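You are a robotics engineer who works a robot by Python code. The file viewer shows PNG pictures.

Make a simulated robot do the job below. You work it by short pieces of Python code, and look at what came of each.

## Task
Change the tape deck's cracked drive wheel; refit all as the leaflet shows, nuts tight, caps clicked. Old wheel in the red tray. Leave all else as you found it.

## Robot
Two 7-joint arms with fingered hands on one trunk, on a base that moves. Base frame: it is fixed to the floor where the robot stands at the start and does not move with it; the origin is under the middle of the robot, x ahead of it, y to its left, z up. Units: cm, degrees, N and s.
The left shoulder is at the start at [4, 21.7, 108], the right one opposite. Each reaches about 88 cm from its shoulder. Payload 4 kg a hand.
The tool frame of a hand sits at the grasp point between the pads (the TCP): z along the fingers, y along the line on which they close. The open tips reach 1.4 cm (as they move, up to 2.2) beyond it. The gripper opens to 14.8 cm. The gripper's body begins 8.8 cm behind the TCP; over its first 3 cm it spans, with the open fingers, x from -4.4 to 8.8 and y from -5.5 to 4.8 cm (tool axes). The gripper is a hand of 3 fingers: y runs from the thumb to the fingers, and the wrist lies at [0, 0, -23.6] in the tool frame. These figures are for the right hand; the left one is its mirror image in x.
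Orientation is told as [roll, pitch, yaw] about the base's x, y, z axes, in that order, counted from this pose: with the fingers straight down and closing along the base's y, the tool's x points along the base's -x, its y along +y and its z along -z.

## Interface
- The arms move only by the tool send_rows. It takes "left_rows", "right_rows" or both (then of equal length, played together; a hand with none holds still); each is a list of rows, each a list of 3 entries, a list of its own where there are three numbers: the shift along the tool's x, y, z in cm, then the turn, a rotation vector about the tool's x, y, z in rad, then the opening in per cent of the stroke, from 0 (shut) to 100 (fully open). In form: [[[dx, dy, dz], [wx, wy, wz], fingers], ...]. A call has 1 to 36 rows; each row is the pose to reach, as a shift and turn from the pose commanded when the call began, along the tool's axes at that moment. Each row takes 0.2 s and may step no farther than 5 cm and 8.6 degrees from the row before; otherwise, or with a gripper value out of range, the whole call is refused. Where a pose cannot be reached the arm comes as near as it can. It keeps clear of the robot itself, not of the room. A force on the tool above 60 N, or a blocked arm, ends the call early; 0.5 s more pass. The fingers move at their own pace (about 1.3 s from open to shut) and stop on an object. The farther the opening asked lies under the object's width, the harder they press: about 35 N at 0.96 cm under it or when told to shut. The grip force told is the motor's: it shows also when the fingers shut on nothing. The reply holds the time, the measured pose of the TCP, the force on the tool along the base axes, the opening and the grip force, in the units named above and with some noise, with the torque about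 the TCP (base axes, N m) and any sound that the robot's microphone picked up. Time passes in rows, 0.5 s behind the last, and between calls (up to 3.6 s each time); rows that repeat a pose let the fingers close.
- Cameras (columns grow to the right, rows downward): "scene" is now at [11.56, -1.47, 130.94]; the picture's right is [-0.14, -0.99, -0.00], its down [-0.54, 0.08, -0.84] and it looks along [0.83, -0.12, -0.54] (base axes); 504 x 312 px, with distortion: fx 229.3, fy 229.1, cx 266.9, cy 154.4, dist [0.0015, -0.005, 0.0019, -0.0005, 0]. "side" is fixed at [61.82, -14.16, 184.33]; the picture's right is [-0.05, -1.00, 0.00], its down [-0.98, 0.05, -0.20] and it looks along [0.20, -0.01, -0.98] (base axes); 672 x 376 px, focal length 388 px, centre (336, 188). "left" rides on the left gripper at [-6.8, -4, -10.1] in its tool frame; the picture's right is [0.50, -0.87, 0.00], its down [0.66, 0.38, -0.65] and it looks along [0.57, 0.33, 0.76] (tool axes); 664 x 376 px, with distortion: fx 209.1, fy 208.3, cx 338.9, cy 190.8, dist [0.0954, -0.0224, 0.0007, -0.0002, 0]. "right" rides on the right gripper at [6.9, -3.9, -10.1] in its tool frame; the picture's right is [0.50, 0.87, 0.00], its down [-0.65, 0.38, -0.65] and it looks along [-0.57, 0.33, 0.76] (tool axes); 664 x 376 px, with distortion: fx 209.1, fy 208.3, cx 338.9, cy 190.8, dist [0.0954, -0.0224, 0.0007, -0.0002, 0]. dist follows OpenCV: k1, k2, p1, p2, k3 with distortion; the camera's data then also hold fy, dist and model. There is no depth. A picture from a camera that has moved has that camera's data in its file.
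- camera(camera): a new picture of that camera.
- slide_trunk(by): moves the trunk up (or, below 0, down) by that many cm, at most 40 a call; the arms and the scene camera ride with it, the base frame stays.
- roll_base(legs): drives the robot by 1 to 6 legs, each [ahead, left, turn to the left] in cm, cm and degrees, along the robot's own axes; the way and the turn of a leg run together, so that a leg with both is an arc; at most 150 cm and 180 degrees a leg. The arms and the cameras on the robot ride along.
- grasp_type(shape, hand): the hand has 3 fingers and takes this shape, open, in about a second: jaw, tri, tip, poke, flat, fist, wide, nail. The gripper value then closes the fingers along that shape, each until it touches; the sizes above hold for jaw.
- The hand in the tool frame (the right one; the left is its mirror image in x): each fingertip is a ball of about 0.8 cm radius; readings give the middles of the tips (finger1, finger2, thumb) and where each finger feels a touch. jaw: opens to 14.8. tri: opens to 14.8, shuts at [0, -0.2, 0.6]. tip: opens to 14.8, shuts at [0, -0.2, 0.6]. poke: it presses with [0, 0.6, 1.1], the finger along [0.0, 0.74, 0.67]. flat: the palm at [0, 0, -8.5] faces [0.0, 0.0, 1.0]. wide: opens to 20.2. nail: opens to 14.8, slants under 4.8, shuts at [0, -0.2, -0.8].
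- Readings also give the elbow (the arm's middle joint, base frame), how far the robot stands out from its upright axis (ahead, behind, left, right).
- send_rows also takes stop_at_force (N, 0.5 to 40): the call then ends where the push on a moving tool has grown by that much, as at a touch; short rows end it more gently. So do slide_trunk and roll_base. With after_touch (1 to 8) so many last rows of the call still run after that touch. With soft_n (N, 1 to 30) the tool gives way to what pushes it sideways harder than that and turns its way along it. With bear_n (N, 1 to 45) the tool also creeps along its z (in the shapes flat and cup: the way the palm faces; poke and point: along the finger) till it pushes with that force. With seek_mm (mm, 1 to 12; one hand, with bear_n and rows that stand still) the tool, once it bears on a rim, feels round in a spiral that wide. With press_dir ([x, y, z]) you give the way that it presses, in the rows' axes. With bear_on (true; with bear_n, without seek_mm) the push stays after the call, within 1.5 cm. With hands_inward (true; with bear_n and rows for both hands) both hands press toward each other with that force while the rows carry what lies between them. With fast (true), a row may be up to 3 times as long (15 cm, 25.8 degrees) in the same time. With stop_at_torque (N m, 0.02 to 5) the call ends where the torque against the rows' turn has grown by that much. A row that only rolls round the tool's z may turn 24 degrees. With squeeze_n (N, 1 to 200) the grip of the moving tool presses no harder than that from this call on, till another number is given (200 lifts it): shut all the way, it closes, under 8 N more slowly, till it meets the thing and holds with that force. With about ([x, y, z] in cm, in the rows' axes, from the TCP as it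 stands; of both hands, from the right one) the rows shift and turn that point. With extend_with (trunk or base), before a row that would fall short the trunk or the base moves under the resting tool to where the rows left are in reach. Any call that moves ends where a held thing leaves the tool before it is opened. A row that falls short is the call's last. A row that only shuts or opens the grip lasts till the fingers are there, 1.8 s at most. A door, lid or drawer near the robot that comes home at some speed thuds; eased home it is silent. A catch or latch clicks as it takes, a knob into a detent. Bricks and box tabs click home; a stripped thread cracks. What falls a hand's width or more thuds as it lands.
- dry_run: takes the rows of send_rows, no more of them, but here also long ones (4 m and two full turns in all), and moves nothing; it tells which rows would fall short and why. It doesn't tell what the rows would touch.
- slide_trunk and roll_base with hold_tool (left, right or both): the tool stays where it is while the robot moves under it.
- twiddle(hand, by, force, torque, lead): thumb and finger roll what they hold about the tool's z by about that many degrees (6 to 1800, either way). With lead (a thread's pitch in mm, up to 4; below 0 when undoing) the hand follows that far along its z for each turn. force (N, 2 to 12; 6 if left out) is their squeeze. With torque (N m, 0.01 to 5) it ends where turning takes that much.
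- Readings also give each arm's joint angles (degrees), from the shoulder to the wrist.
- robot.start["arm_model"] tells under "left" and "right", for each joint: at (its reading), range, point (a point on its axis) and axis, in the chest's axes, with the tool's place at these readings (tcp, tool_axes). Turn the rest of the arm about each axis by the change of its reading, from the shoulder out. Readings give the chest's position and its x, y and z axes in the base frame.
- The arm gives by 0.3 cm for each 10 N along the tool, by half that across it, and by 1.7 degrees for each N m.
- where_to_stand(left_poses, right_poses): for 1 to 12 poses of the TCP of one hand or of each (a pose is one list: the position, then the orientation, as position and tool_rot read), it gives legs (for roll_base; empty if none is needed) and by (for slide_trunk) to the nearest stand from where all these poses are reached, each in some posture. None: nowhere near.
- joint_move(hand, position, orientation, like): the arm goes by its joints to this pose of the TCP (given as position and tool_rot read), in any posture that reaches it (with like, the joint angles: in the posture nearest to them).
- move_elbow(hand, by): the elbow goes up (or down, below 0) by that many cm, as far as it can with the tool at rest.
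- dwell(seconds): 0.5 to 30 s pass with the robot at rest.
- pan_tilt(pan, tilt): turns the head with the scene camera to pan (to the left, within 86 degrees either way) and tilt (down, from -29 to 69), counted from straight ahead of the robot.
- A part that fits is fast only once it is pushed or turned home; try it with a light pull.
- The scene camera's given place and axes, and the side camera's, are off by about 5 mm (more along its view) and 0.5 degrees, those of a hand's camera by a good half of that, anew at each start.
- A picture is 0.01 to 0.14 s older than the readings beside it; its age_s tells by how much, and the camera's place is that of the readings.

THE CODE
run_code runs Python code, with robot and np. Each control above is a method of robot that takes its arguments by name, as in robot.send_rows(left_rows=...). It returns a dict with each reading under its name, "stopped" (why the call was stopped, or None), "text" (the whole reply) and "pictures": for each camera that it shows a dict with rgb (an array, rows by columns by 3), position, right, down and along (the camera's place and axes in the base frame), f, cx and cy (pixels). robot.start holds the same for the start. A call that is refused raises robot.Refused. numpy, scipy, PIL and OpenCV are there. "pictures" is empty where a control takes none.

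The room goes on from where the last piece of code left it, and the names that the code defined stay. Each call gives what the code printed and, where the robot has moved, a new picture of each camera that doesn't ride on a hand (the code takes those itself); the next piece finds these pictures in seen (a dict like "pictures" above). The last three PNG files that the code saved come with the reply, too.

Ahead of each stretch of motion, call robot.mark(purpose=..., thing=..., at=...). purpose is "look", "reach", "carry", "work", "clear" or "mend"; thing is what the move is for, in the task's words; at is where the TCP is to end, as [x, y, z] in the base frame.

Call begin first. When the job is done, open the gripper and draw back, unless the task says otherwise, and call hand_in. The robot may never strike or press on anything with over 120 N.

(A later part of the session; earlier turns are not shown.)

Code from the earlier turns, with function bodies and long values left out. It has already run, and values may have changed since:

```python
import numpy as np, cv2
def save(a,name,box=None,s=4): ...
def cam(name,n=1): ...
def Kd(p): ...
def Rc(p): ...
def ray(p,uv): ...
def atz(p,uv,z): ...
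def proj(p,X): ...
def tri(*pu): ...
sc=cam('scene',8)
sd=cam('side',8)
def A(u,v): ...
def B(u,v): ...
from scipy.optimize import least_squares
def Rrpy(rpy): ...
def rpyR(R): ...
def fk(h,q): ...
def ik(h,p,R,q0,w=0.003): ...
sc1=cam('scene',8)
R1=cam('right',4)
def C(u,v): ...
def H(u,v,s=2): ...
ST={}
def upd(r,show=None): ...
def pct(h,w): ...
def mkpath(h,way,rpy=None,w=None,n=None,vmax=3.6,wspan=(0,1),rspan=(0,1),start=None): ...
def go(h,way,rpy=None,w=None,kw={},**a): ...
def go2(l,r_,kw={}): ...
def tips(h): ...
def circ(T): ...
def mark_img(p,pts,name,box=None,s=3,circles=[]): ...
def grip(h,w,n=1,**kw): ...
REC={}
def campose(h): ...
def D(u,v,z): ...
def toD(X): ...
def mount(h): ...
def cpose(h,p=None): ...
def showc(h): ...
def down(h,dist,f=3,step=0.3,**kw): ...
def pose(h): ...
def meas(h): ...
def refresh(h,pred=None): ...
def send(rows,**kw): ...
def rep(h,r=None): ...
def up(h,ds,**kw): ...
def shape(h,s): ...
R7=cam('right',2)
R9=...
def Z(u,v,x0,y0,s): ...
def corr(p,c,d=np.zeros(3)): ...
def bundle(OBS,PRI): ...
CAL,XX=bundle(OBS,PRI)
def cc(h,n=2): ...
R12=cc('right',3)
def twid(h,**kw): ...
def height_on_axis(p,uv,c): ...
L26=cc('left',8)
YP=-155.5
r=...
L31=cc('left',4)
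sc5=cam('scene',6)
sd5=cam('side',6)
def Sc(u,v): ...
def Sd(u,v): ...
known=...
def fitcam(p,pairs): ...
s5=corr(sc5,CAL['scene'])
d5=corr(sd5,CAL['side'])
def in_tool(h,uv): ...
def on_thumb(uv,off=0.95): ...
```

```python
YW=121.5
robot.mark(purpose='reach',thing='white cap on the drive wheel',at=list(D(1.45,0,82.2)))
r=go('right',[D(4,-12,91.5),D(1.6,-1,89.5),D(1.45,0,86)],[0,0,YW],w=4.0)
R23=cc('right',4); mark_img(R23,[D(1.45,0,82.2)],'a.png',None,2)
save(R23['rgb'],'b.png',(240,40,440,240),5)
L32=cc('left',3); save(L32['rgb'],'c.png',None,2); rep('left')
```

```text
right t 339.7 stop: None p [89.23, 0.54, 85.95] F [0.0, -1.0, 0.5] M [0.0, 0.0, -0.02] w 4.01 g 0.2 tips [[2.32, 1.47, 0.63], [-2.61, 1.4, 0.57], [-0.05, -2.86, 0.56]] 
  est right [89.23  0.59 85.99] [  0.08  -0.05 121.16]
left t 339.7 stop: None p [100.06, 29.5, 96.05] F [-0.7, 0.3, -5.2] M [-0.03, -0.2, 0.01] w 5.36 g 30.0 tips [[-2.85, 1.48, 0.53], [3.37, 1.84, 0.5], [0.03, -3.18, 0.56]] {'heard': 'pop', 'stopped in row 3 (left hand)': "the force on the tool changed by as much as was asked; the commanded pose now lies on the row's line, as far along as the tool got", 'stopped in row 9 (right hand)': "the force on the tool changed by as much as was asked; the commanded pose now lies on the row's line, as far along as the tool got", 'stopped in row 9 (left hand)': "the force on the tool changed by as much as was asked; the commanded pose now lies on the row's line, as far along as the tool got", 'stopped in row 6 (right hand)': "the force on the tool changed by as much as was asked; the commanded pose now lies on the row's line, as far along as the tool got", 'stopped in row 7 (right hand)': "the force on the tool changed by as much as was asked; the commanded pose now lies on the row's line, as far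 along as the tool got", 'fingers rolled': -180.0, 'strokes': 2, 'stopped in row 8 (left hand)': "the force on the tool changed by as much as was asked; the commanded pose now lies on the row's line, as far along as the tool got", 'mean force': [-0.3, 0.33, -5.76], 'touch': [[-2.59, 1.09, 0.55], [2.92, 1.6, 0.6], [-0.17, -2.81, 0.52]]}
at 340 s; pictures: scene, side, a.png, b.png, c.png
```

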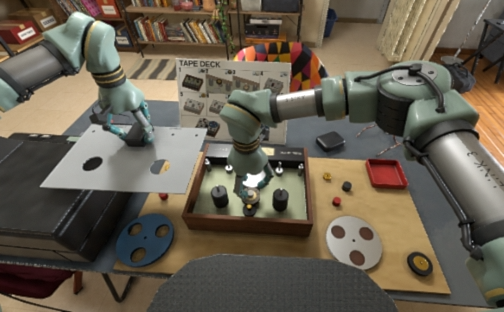

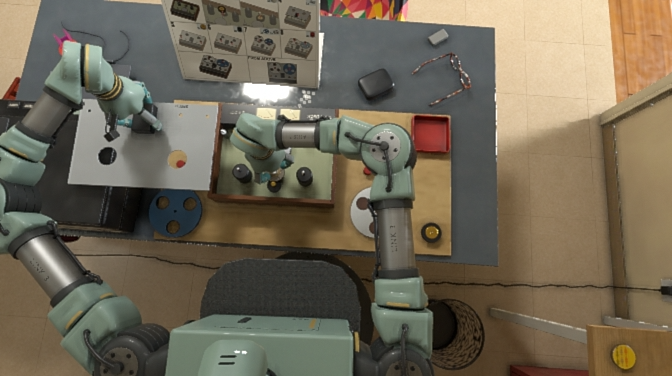

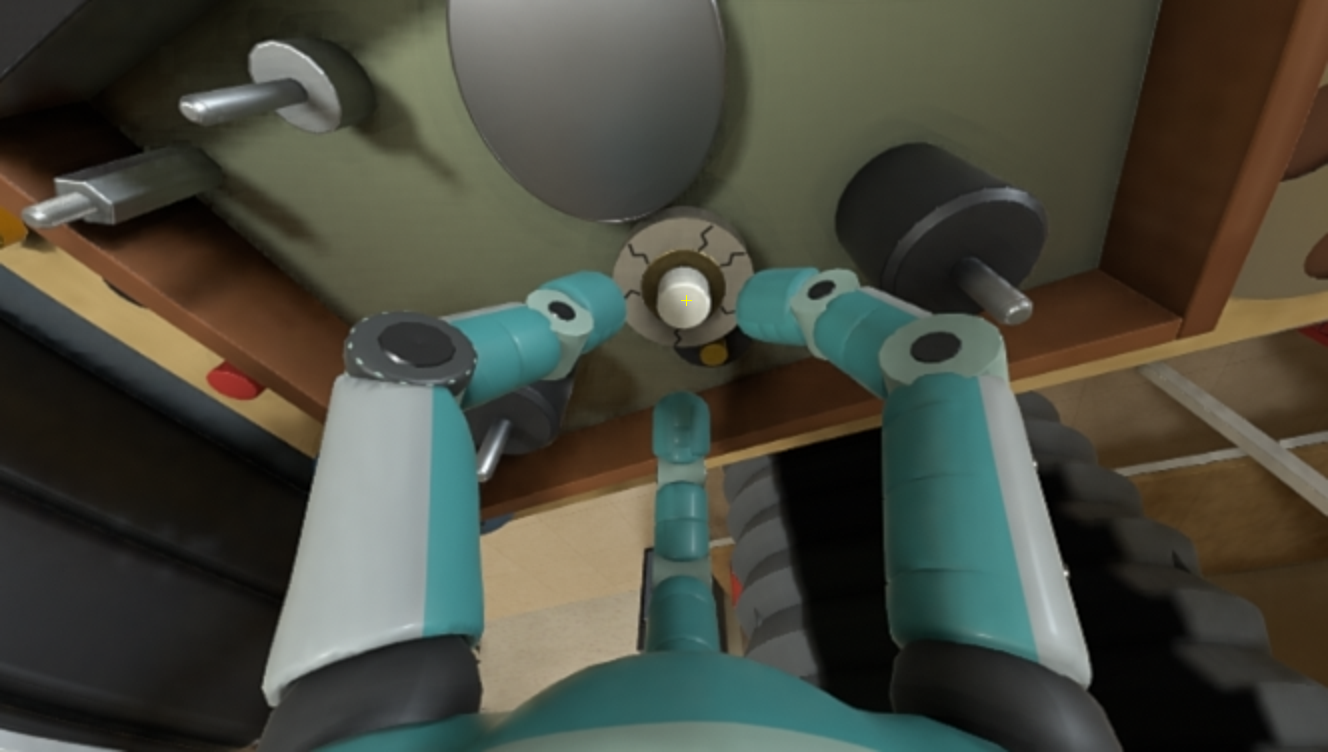

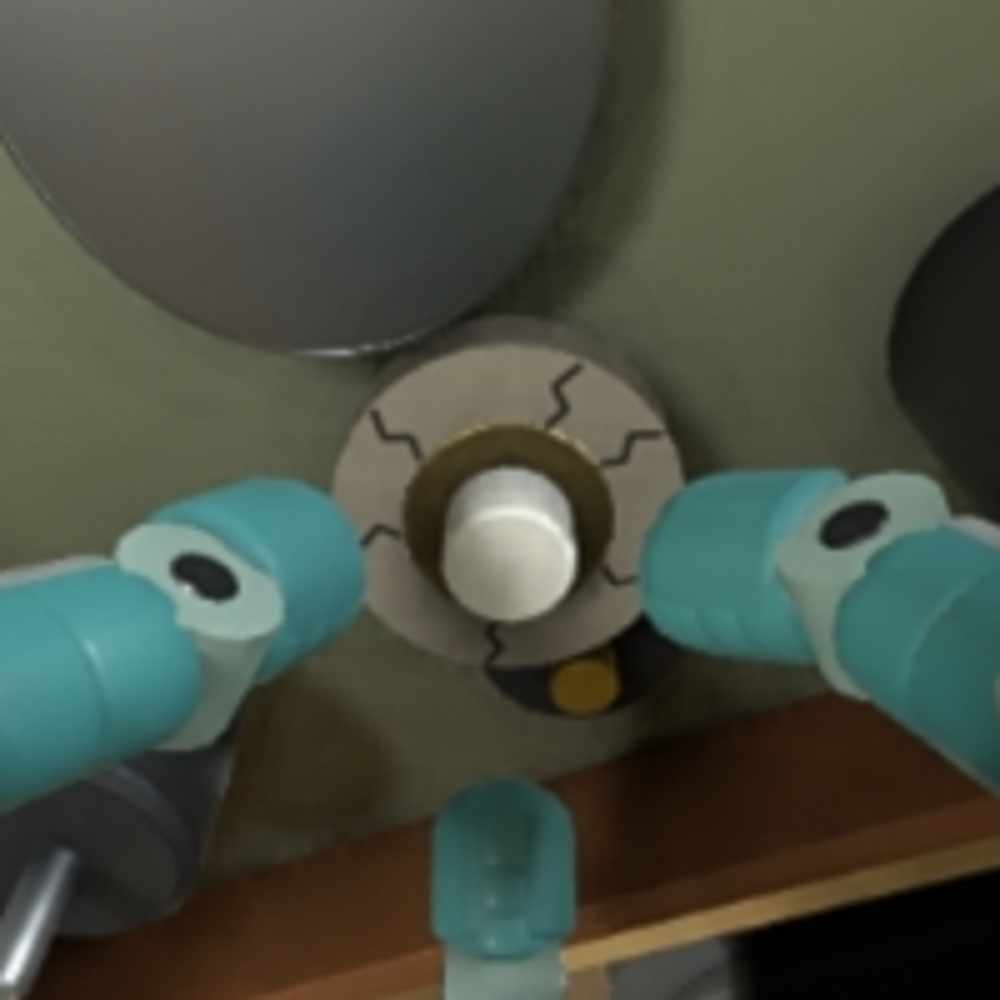

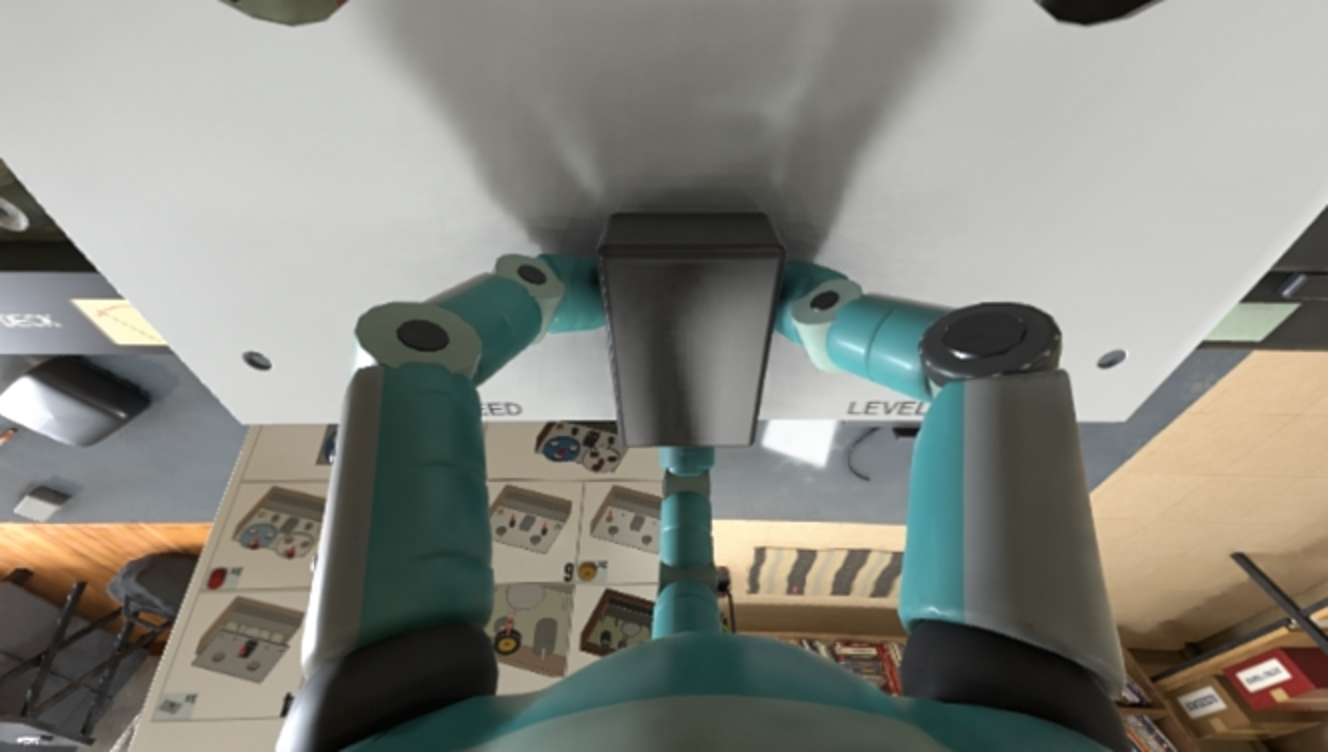

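```python
def Q(u,v): return Z(u,v,240,40,5)
for n,a,b,c in [('white top',(562,438),(515,559),Q(510,566)),('pulley top',(551,534),(513,656),Q(584,685))]:
    X,e=tri((s5,Sc(*a)),(d5,Sd(*b)),(R23,c)); print(n,X,e,toD(X))
def circfit(p,uvs,zs):
    for z in zs:
        c,rad=circ([atz(p,uv,z) for uv in uvs]); print('  z',z,'c',c,toD(c),'r %.2f'%rad)
print('cap top'); circfit(R23,[Q(443,566),Q(578,562),Q(510,510),Q(510,621)],(81.8,82,82.2,82.4))
print('hub top'); circfit(R23,[Q(404,515),Q(613,515),Q(510,427),Q(430,575),Q(595,570)],(80.2,80.4,80.6,80.8,81))
print('wheel top'); circfit(R23,[Q(332,500),Q(684,490),Q(510,343),Q(505,668),Q(385,390),Q(635,390),Q(400,635)],(80,80.2,80.4,80.6))
print('fly top'); circfit(R23,[H(448,20),H(724,60),H(612,221),H(500,160),H(700,165)],(79,79.5,79.9,80.3))
print('wheel bottom front',[ (z,np.linalg.norm(atz(R23,Q(508,314),z)[:2]-D(1.45,0,0)[:2])) for z in (78.6,78.8,79,79.2,79.4)])
print('cap bottom front',[ (z,np.linalg.norm(atz(R23,Q(508,466),z)[:2]-D(1.45,0,0)[:2])) for z in (80.2,80.4,80.6,80.8,81)])
```

```text
white top [89.12  0.55 82.36] [0.1, 0.04, 0.11] [1.35 0.02]
pulley top [85.61  0.93 80.94] [0.05, 0.08, 0.11] [-2.18  0.06]
cap top
  z 81.8 c [88.79  0.83] [1.   0.27] r 1.00
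  z 82 c [88.89  0.77] [1.11 0.22] r 0.99
  z 82.2 c [89.    0.72] [1.22 0.18] r 0.98
  z 82.4 c [89.11  0.67] [1.33 0.13] r 0.96
hub top
  z 80.2 c [88.66  0.9 ] [0.87 0.32] r 1.70
  z 80.4 c [88.76  0.85] [0.97 0.28] r 1.68
  z 80.6 c [88.86  0.8 ] [1.07 0.24] r 1.65
  z 80.8 c [88.95  0.75] [1.17 0.2 ] r 1.63
  z 81 c [89.05  0.7 ] [1.27 0.16] r 1.61
wheel top
  z 80 c [88.58  0.96] [0.77 0.38] r 2.95
  z 80.2 c [88.67  0.91] [0.87 0.34] r 2.92
  z 80.4 c [88.77  0.86] [0.98 0.3 ] r 2.88
  z 80.6 c [88.87  0.81] [1.08 0.26] r 2.84
fly top
  z 79 c [95.85  0.34] [8.07 0.46] r 4.21
  z 79.5 c [95.86  0.24] [8.09 0.36] r 4.09
  z 79.9 c [95.87  0.16] [8.11 0.28] r 3.99
  z 80.3 c [95.88  0.09] [8.12 0.2 ] r 3.89
wheel bottom front [(78.6, np.float64(2.1424012577564917)), (78.8, np.float64(2.2084406726901538)), (79, np.float64(2.2744802193789666)), (79.2, np.float64(2.340519886670239)), (79.4, np.float64(2.4065596646354144))]
cap bottom front [(80.2, np.float64(0.383629265378819)), (80.4, np.float64(0.477080788223088)), (80.6, np.float64(0.5711700946395494)), (80.8, np.float64(0.6656267789175021)), (81, np.float64(0.7603139311469713))]
at 340 s; pictures: none, as the robot has not moved
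```

```python
r=go('right',[[89.12,0.62,82.6]],[0,0,YW],w=3.6,kw=dict(stop_at_force=3))
R24=cc('right',3); save(R24['rgb'],'a.png',(240,60,440,260),5)
if r['stopped'] is None:
    r=grip('right',0,squeeze_n=20)
    T=tips('right'); print(T,circ(T))
    REC['wcap']=dict(p=pose('right')[0],c=circ(T)[0],tips=ST['right_fingertips'])
    R25=cc('right',3); save(R25['rgb'],'b.png',(240,60,440,260),5)
    robot.mark(purpose='work',thing='white cap on the drive wheel',at=[89.12,0.62,86.6])
    r=up('right',(0.15,0.35,0.6,0.9,1.3,1.9,2.7,3.5,4.0),stop_at_force=25,squeeze_n=25)
    R26=cc('right',3); save(R26['rgb'],'c.png',(240,60,440,260),5)
```

```text
right t 341.5 stop: None p [89.2, 0.62, 82.76] F [0.5, 0.6, -0.3] M [0.0, -0.01, 0.02] w 3.71 g 0.0 tips [[2.28, 1.28, 0.55], [-2.26, 1.26, 0.64], [-0.06, -2.62, 0.57]] 
  est right [89.16  0.6  82.65] [ -0.11   0.21 121.65]
right t 343.3 stop: None p [89.16, 0.6, 82.76] F [0.0, 0.3, -0.7] M [0.0, 0.02, 0.01] w 1.44 g 13.5 tips [[1.31, 0.76, 0.66], [-1.41, 0.83, 0.55], [-0.01, -1.37, 0.6]] {'mean force': [-0.55, -0.01, 0.29], 'touch': [[0.76, 0.49, 0.68], [-0.82, 0.5, 0.78], [-0.12, -0.9, 0.6]]}
  est right [89.15  0.58 82.67] [ -0.02   0.19 121.64]
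[[89.2  -0.94 82.02]
 [87.71  1.34 82.12]
 [90.32  1.31 82.07]] (array([89.  ,  0.56]), np.float64(1.5104397892262267))
right t 345.2 stop: stopped in row 7 (right hand): the held thing left the tool; the commanded pose is now the measured one p [89.14, 0.54, 84.52] F [0.6, -0.7, -0.7] M [0.01, 0.01, 0.03] w 0.23 g 0.1 tips [[0.86, 0.45, 0.61], [-0.75, 0.5, 0.64], [0.0, -0.97, 0.64]] {'stopped in row 7 (right hand)': 'the held thing left the tool; the commanded pose is now the measured one'}
  est right [89.15  0.59 84.44] [ -0.11   0.18 121.64]
at 345 s; pictures: scene, side, a.png, b.png, c.png
```

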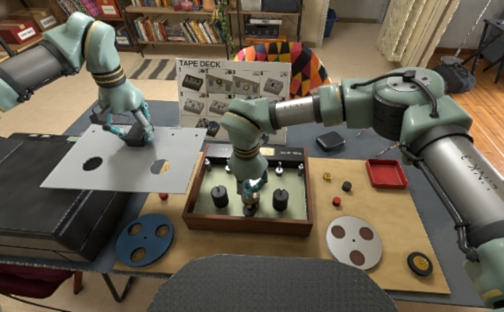

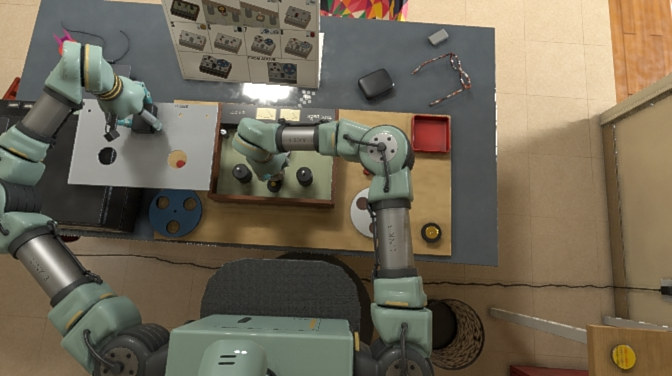

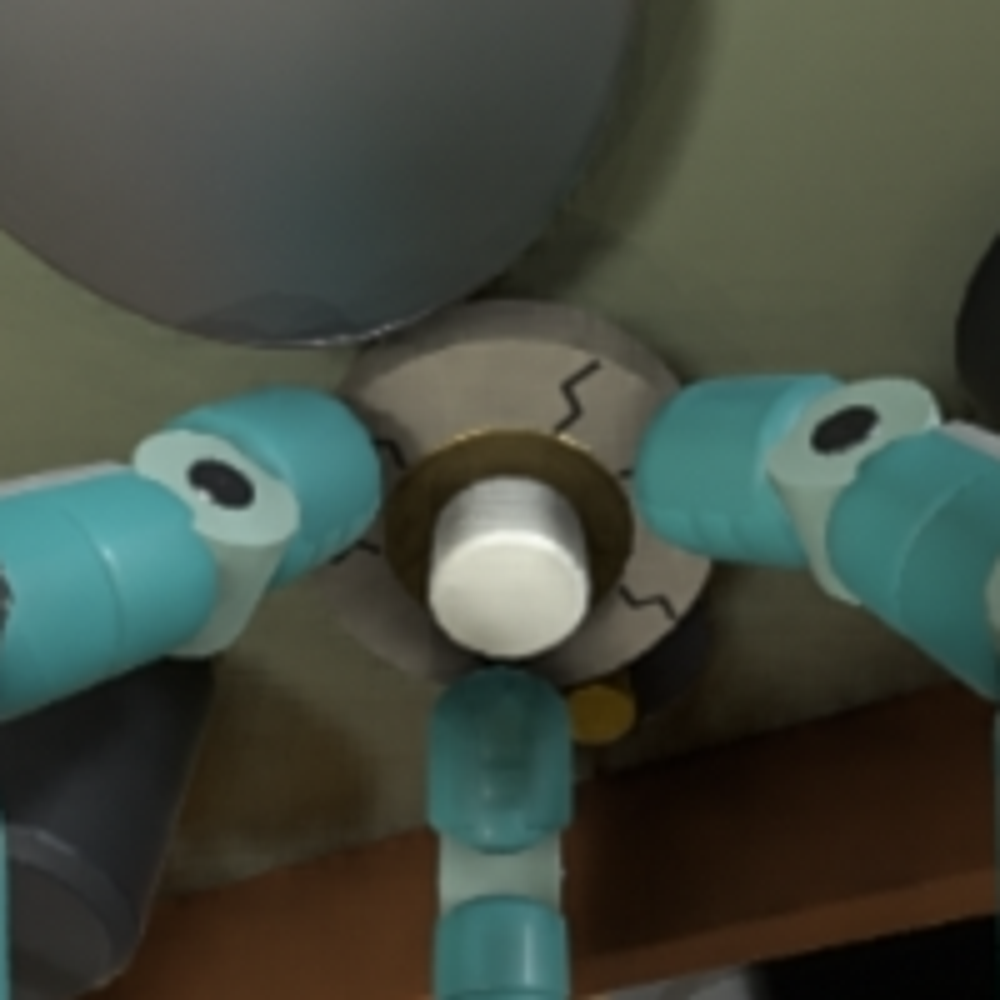

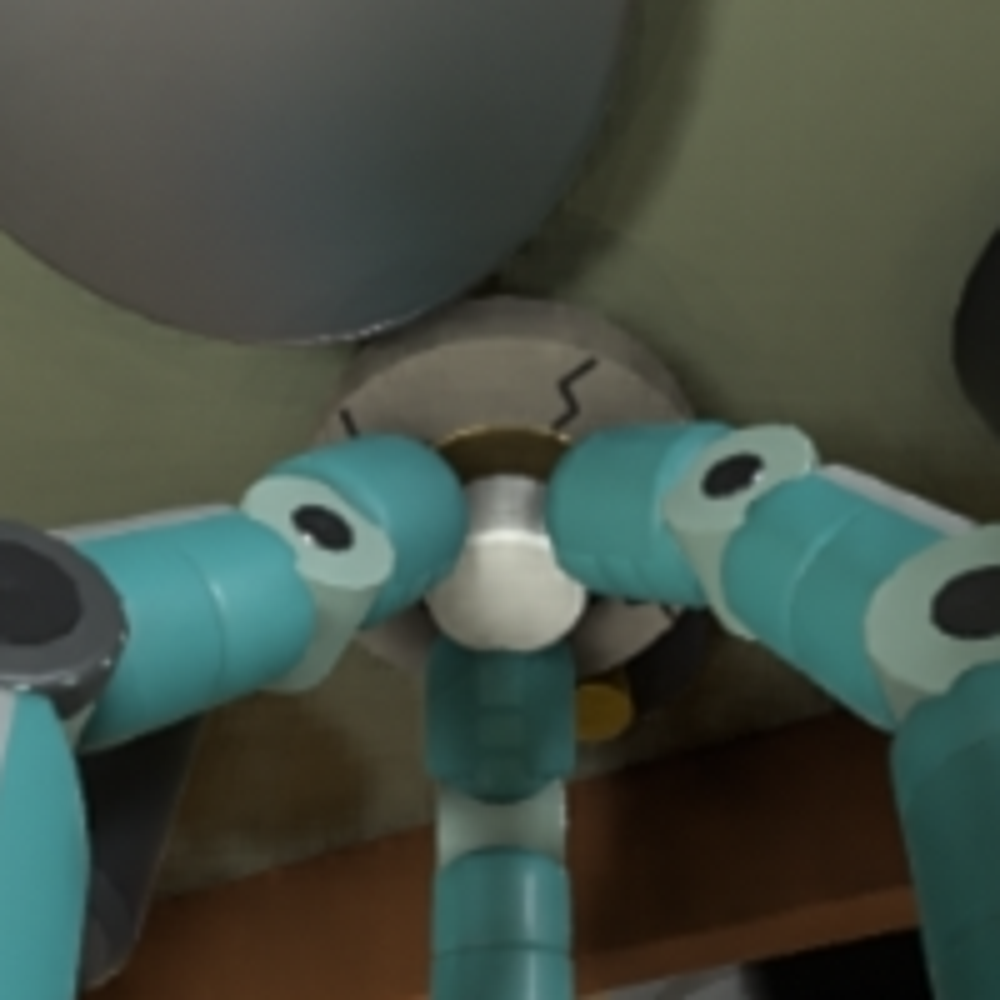

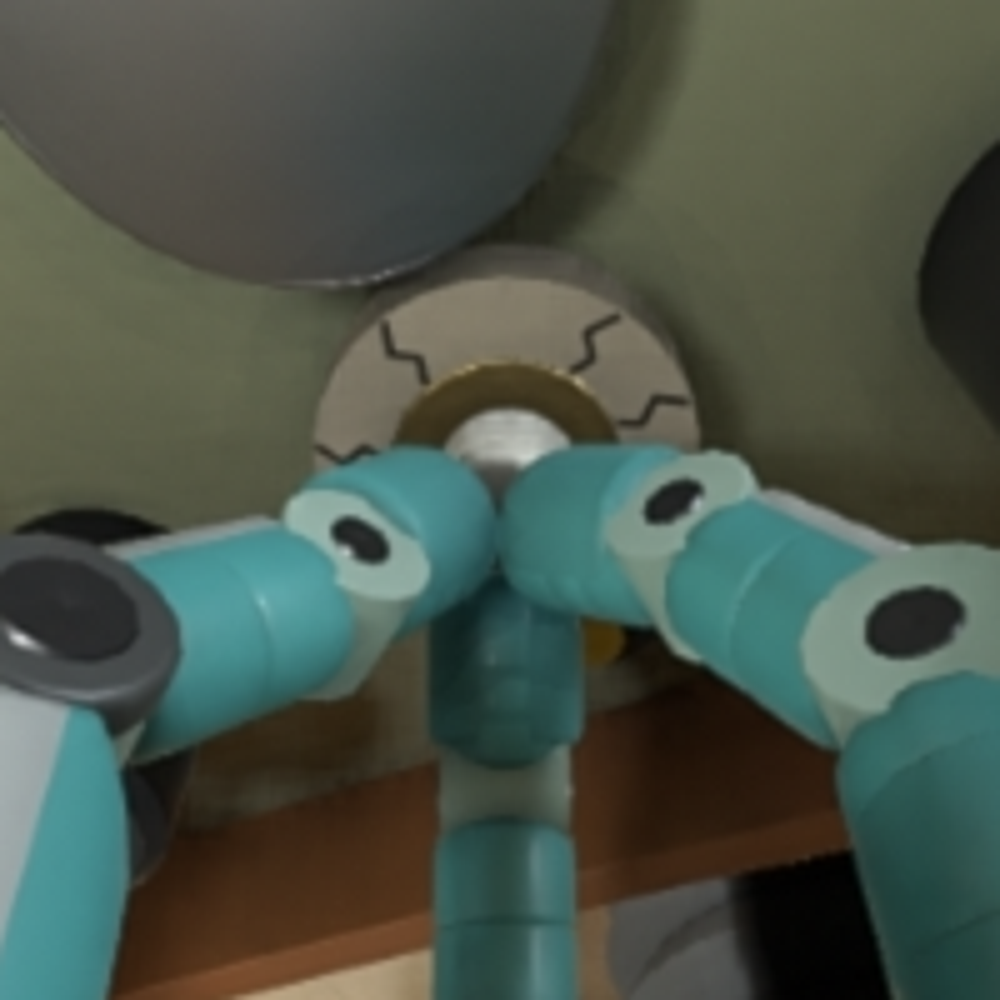

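```python
def Q2(u,v): return Z(u,v,240,60,5)
print(tri((R23,Q(510,566)),(R24,Q2(510,597)),(s5,Sc(562,438))))
print('crack end',tri((R23,Q(578,367)),(R24,Q2(597,364))))
robot.mark(purpose='mend',thing='white cap on the drive wheel',at=[89.05,0.58,82.1])
p,R=pose('right'); tgt=np.array([89.04,0.57,81.8])
rows=[[[0,0,0],[0,0,0],pct('right',3.4)]]*2+[[list(R.T@((tgt-p)*a)),[0,0,0],pct('right',3.4)] for a in (0.2,0.4,0.55,0.66,0.75,0.82,0.88,0.94,1.0)]
r=send({'right':rows},stop_at_force=2.5)
R27=cc('right',3); save(R27['rgb'],'a.png',(240,60,440,260),5)
```

```text
(array([89.12,  0.54, 82.3 ]), [0.14, 0.08, 0.07])
crack end (array([90.23, -1.27, 79.67]), [0.12, 0.12])
right t 348.0 stop: stopped in row 9 (right hand): the force on the tool changed by as much as was asked; the commanded pose now lies on the row's line, as far along as the tool got p [88.95, 0.57, 82.7] F [0.3, 1.0, 0.2] M [-0.04, -0.05, 0.01] w 3.47 g 0.0 tips [[2.11, 1.29, 0.62], [-2.06, 1.2, 0.59], [0.0, -2.48, 0.64]] {'stopped in row 9 (right hand)': "the force on the tool changed by as much as was asked; the commanded pose now lies on the row's line, as far along as the tool got"}
  est right [89.01  0.58 82.63] [ -0.17   0.24 121.64]
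at 348 s; pictures: scene, side, a.png
```

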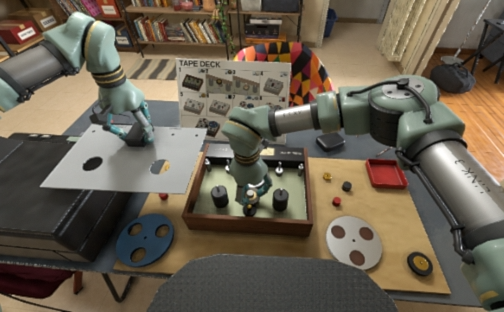

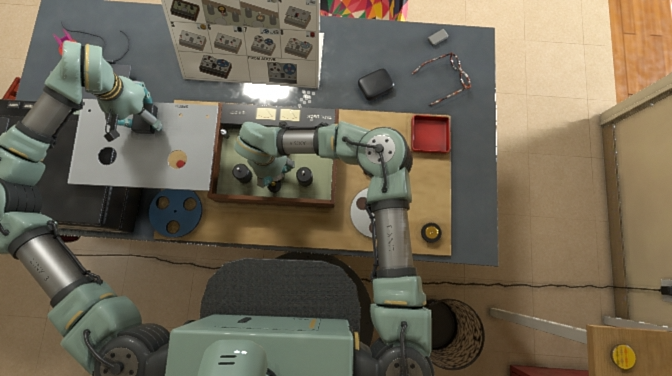

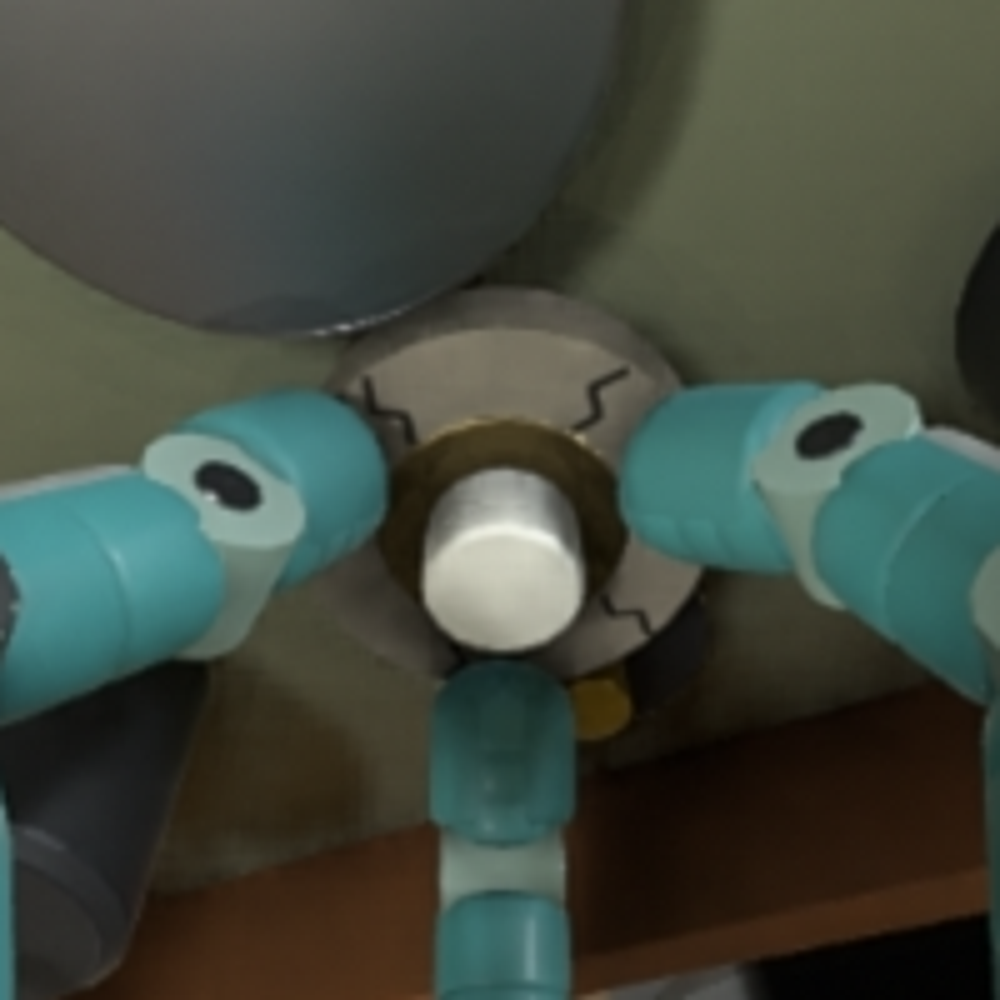

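```python
# rectify the leaflet from several stored pictures
BL=np.array([121.4,29.3,73.9]);BR=np.array([116.7,-11.9,73.9])
s1=corr(sc1,CAL['scene'])
TRr=tri((corr(sc,CAL['scene']),A(541,97)),(s1,C(838,90)),(L26,(663-(832-.5)/2,375-(52-.5)/2)))
print(TRr, tri((corr(sd,CAL['side']),B(672,350)),(s1,C(803,657)),(L26,(663-(840-.5)/2,375-(303-.5)/2))), tri((corr(sd,CAL['side']),B(135,315)),(L26,(663-(499-.5)/2,375-(407-.5)/2))))
save(L26['rgb'][::-1,::-1].copy(),'a.png',(205,20,425,150),6)
save(R9['rgb'][::-1,::-1].copy(),'b.png',(530,0,664,160),7)
save(R7['rgb'][::-1,::-1].copy(),'c.png',(530,0,664,160),7)
```

```text
(array([130.31, -13.59,  98.21]), [1.5, 1.56, 3.05]) (array([116.59, -12.13,  73.77]), [0.45, 0.07, 0.52]) (array([121.24,  28.92,  74.08]), [0.22, 0.22])
at 348 s; pictures: a.png, b.png, c.png
```

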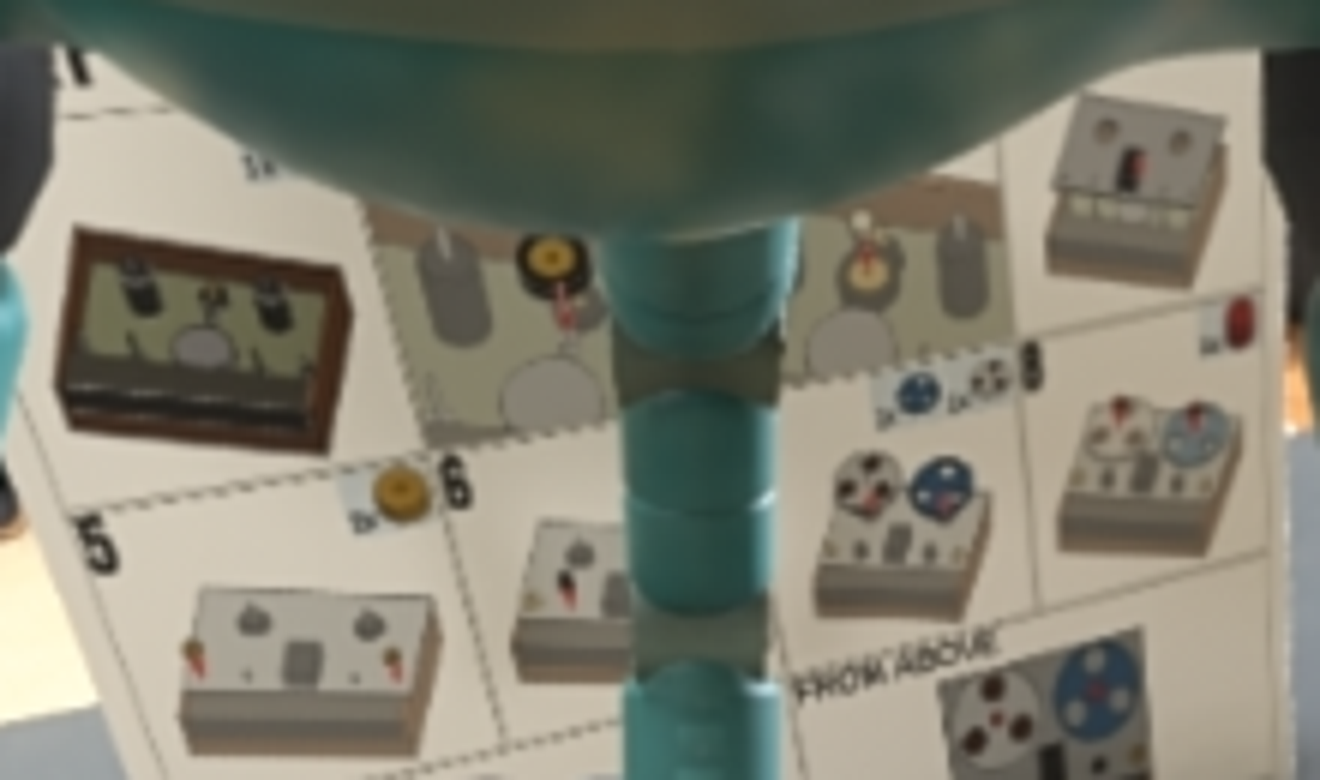

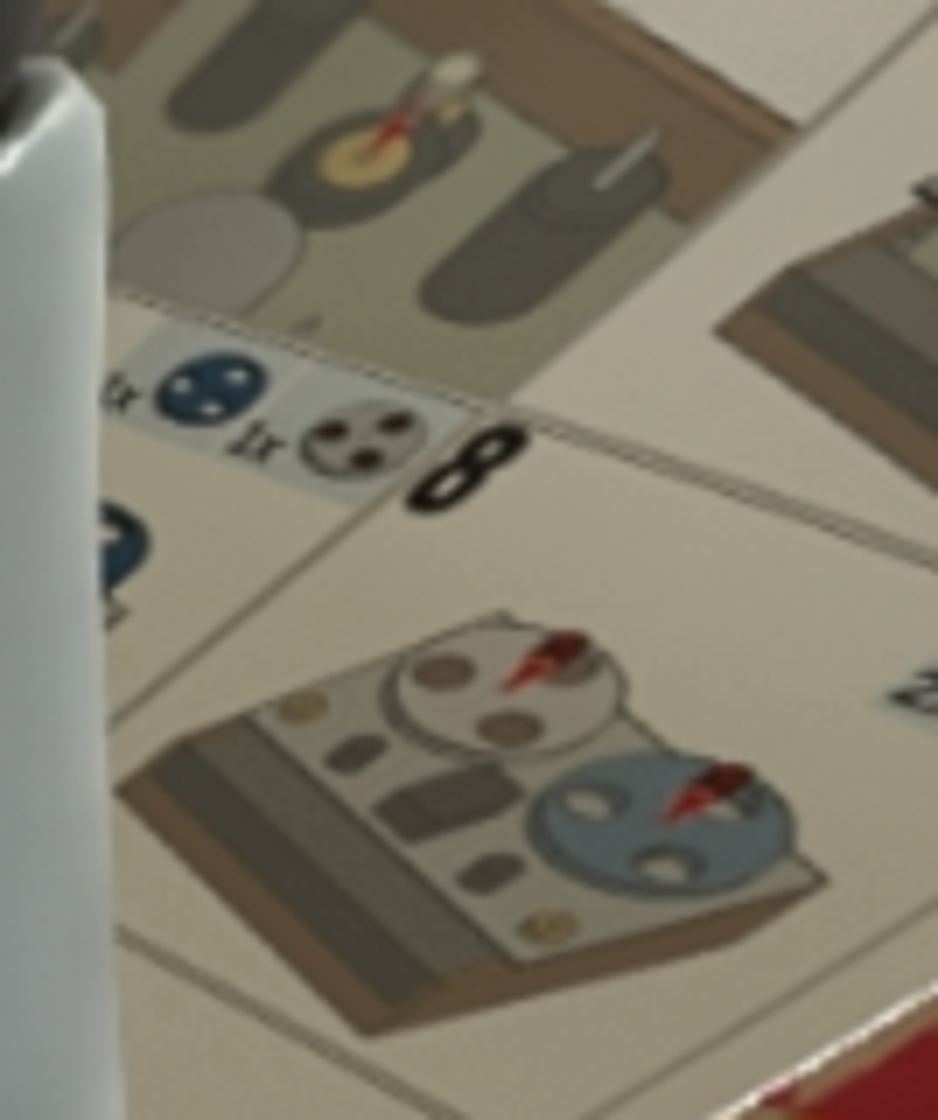

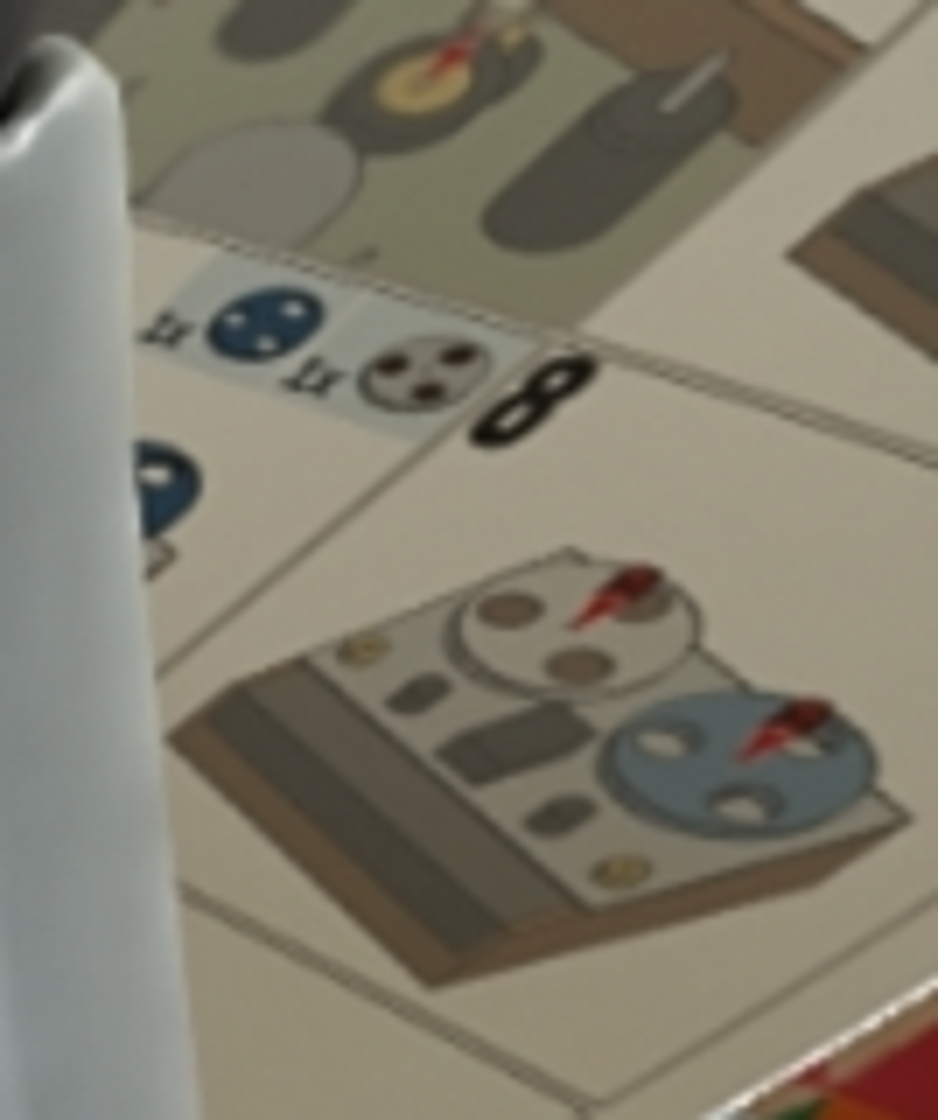

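```python
r=go('right',[[89.05,0.57,86.1]],[0,0,YW])
shape('right','nail')
r=send({'right':[[[0,0,0.3*i],[0,0,0],pct('right',3.2)] for i in range(1,8)]},stop_at_force=3)
print(tips('right'))
R28=cc('right',3); mark_img(R28,list(tips('right')),'a.png',(200,40,480,280),4)
```

```text
right t 349.1 stop: None p [88.89, 0.57, 85.98] F [-0.2, 0.2, -0.3] M [0.01, -0.01, -0.01] w 3.47 g 0.1 tips [[2.18, 1.31, 0.57], [-2.06, 1.2, 0.59], [0.0, -2.48, 0.64]] 
  est right [89.01  0.55 86.03] [ -0.14   0.26 121.65]
right t 350.0 stop: None p [88.9, 0.58, 85.96] F [-0.2, -0.1, 0.0] M [-0.03, 0.01, -0.03] w 14.75 g 0.0 tips [[6.98, 4.16, 0.64], [-6.98, 4.05, 0.8], [0.05, -8.15, 0.64]] 
right t 352.0 stop: None p [88.98, 0.59, 83.86] F [-0.6, -0.1, 1.1] M [0.02, 0.01, 0.04] w 4.36 g 2.0 tips [[2.13, 1.23, -0.84], [-2.24, 1.29, -0.79], [-0.01, -2.78, -0.76]] 
  est right [89.01  0.55 83.9 ] [ -0.07   0.24 121.72]
[[89.08 -1.9  84.75]
 [86.73  1.78 84.68]
 [91.37  2.03 84.66]]
at 352 s; pictures: scene, side, a.png
```

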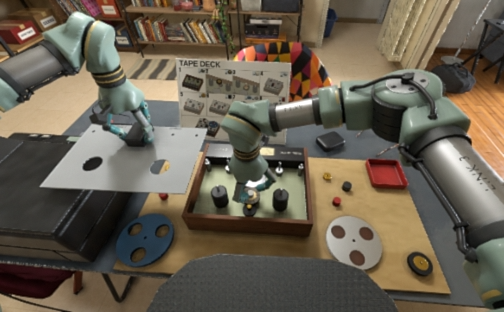

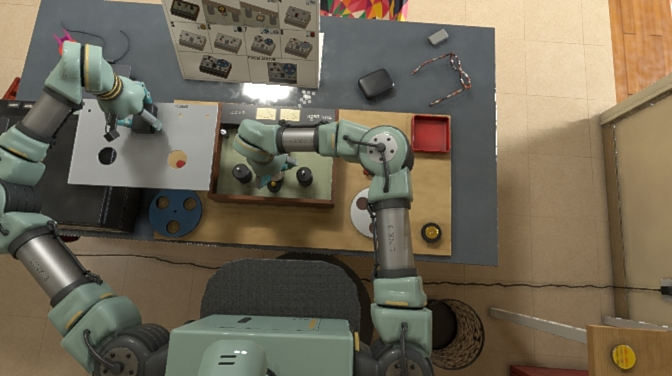

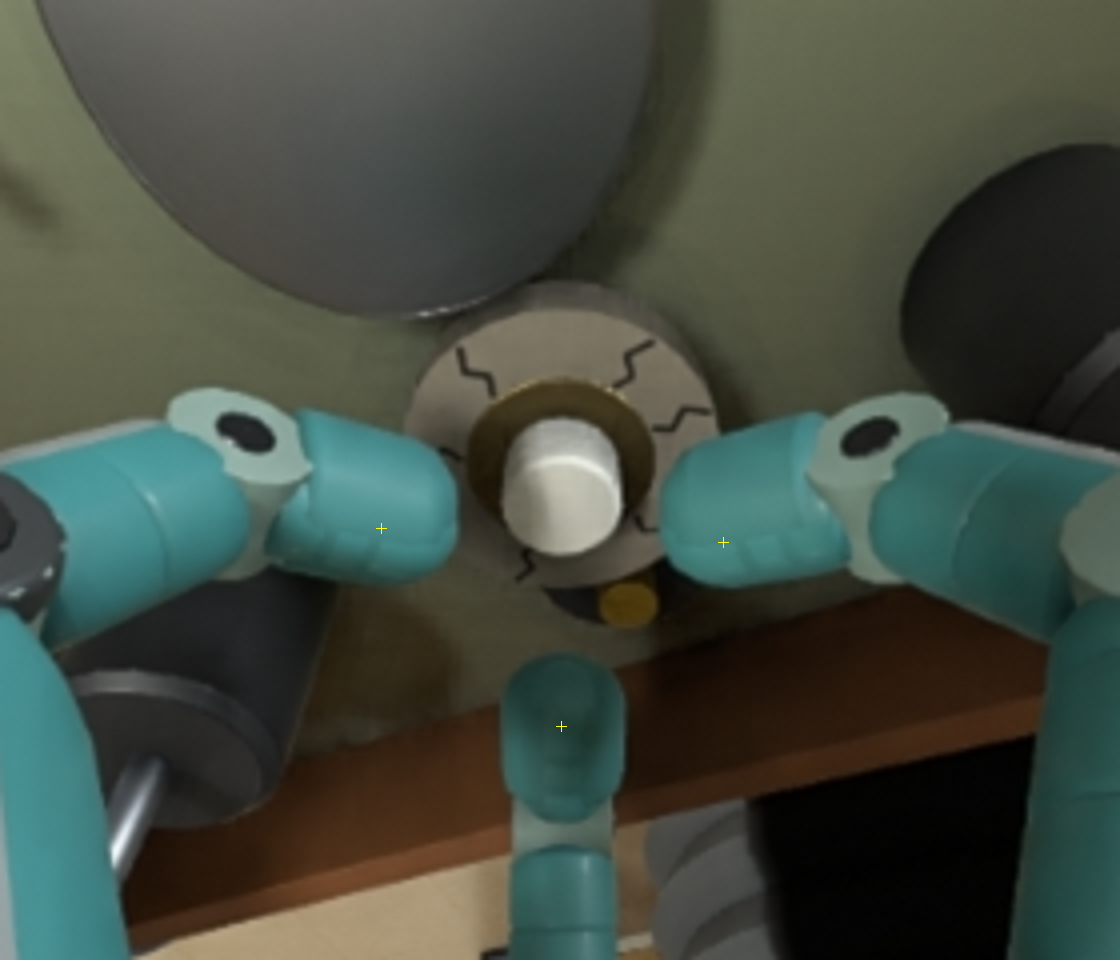

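```python
p,R=pose('right'); tgt=np.array([89.06,0.56,80.8])
rows=[[list(R.T@((tgt-p)*a)),[0,0,0],pct('right',3.2)] for a in (0.15,0.3,0.45,0.58,0.68,0.75,0.8,0.85,0.9,0.95,1.0)]
r=send({'right':rows},stop_at_force=2.5)
R29=cc('right',3); save(R29['rgb'],'a.png',(200,40,480,280),4)
if pose('right')[0][2]<81.7:
    r=grip('right',0,n=6,squeeze_n=25,bear_n=2)
    T=tips('right'); print(T,circ(T))
    R30=cc('right',3); save(R30['rgb'],'b.png',(200,40,480,280),4)
```

```text
right t 355.1 stop: stopped in row 11 (right hand): the force on the tool changed by as much as was asked; the commanded pose now lies on the row's line, as far along as the tool got p [89.14, 0.75, 81.14] F [0.8, 0.4, 0.2] M [0.0, 0.0, -0.01] w 3.27 g 0.0 tips [[2.13, 1.23, -0.84], [-2.11, 1.22, -0.83], [0.05, -2.33, -0.79]] {'stopped in row 11 (right hand)': "the force on the tool changed by as much as was asked; the commanded pose now lies on the row's line, as far along as the tool got"}
  est right [89.14  0.74 81.1 ] [ -0.11   0.25 121.64]
right t 358.1 stop: None p [88.97, 0.58, 80.9] F [-2.0, -0.1, 1.8] M [-0.08, -0.03, 0.01] w 1.61 g 24.6 tips [[1.28, 0.82, -0.86], [-1.41, 0.8, -0.9], [-0.09, -1.31, -1.04]] {'mean force': [-1.71, -0.33, 2.2], 'touch': [[0.93, 0.5, -0.48], [-0.97, 0.49, -0.8], [-0.04, -0.78, -0.88]]}
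  est right [89.08  0.59 80.92] [ -0.06   0.35 121.63]
[[89.05 -0.92 81.78]
 [87.65  1.38 81.81]
 [90.14  1.36 81.96]] (array([88.89,  0.56]), np.float64(1.4867923388361974))
at 358 s; pictures: scene, side, a.png, b.png
```

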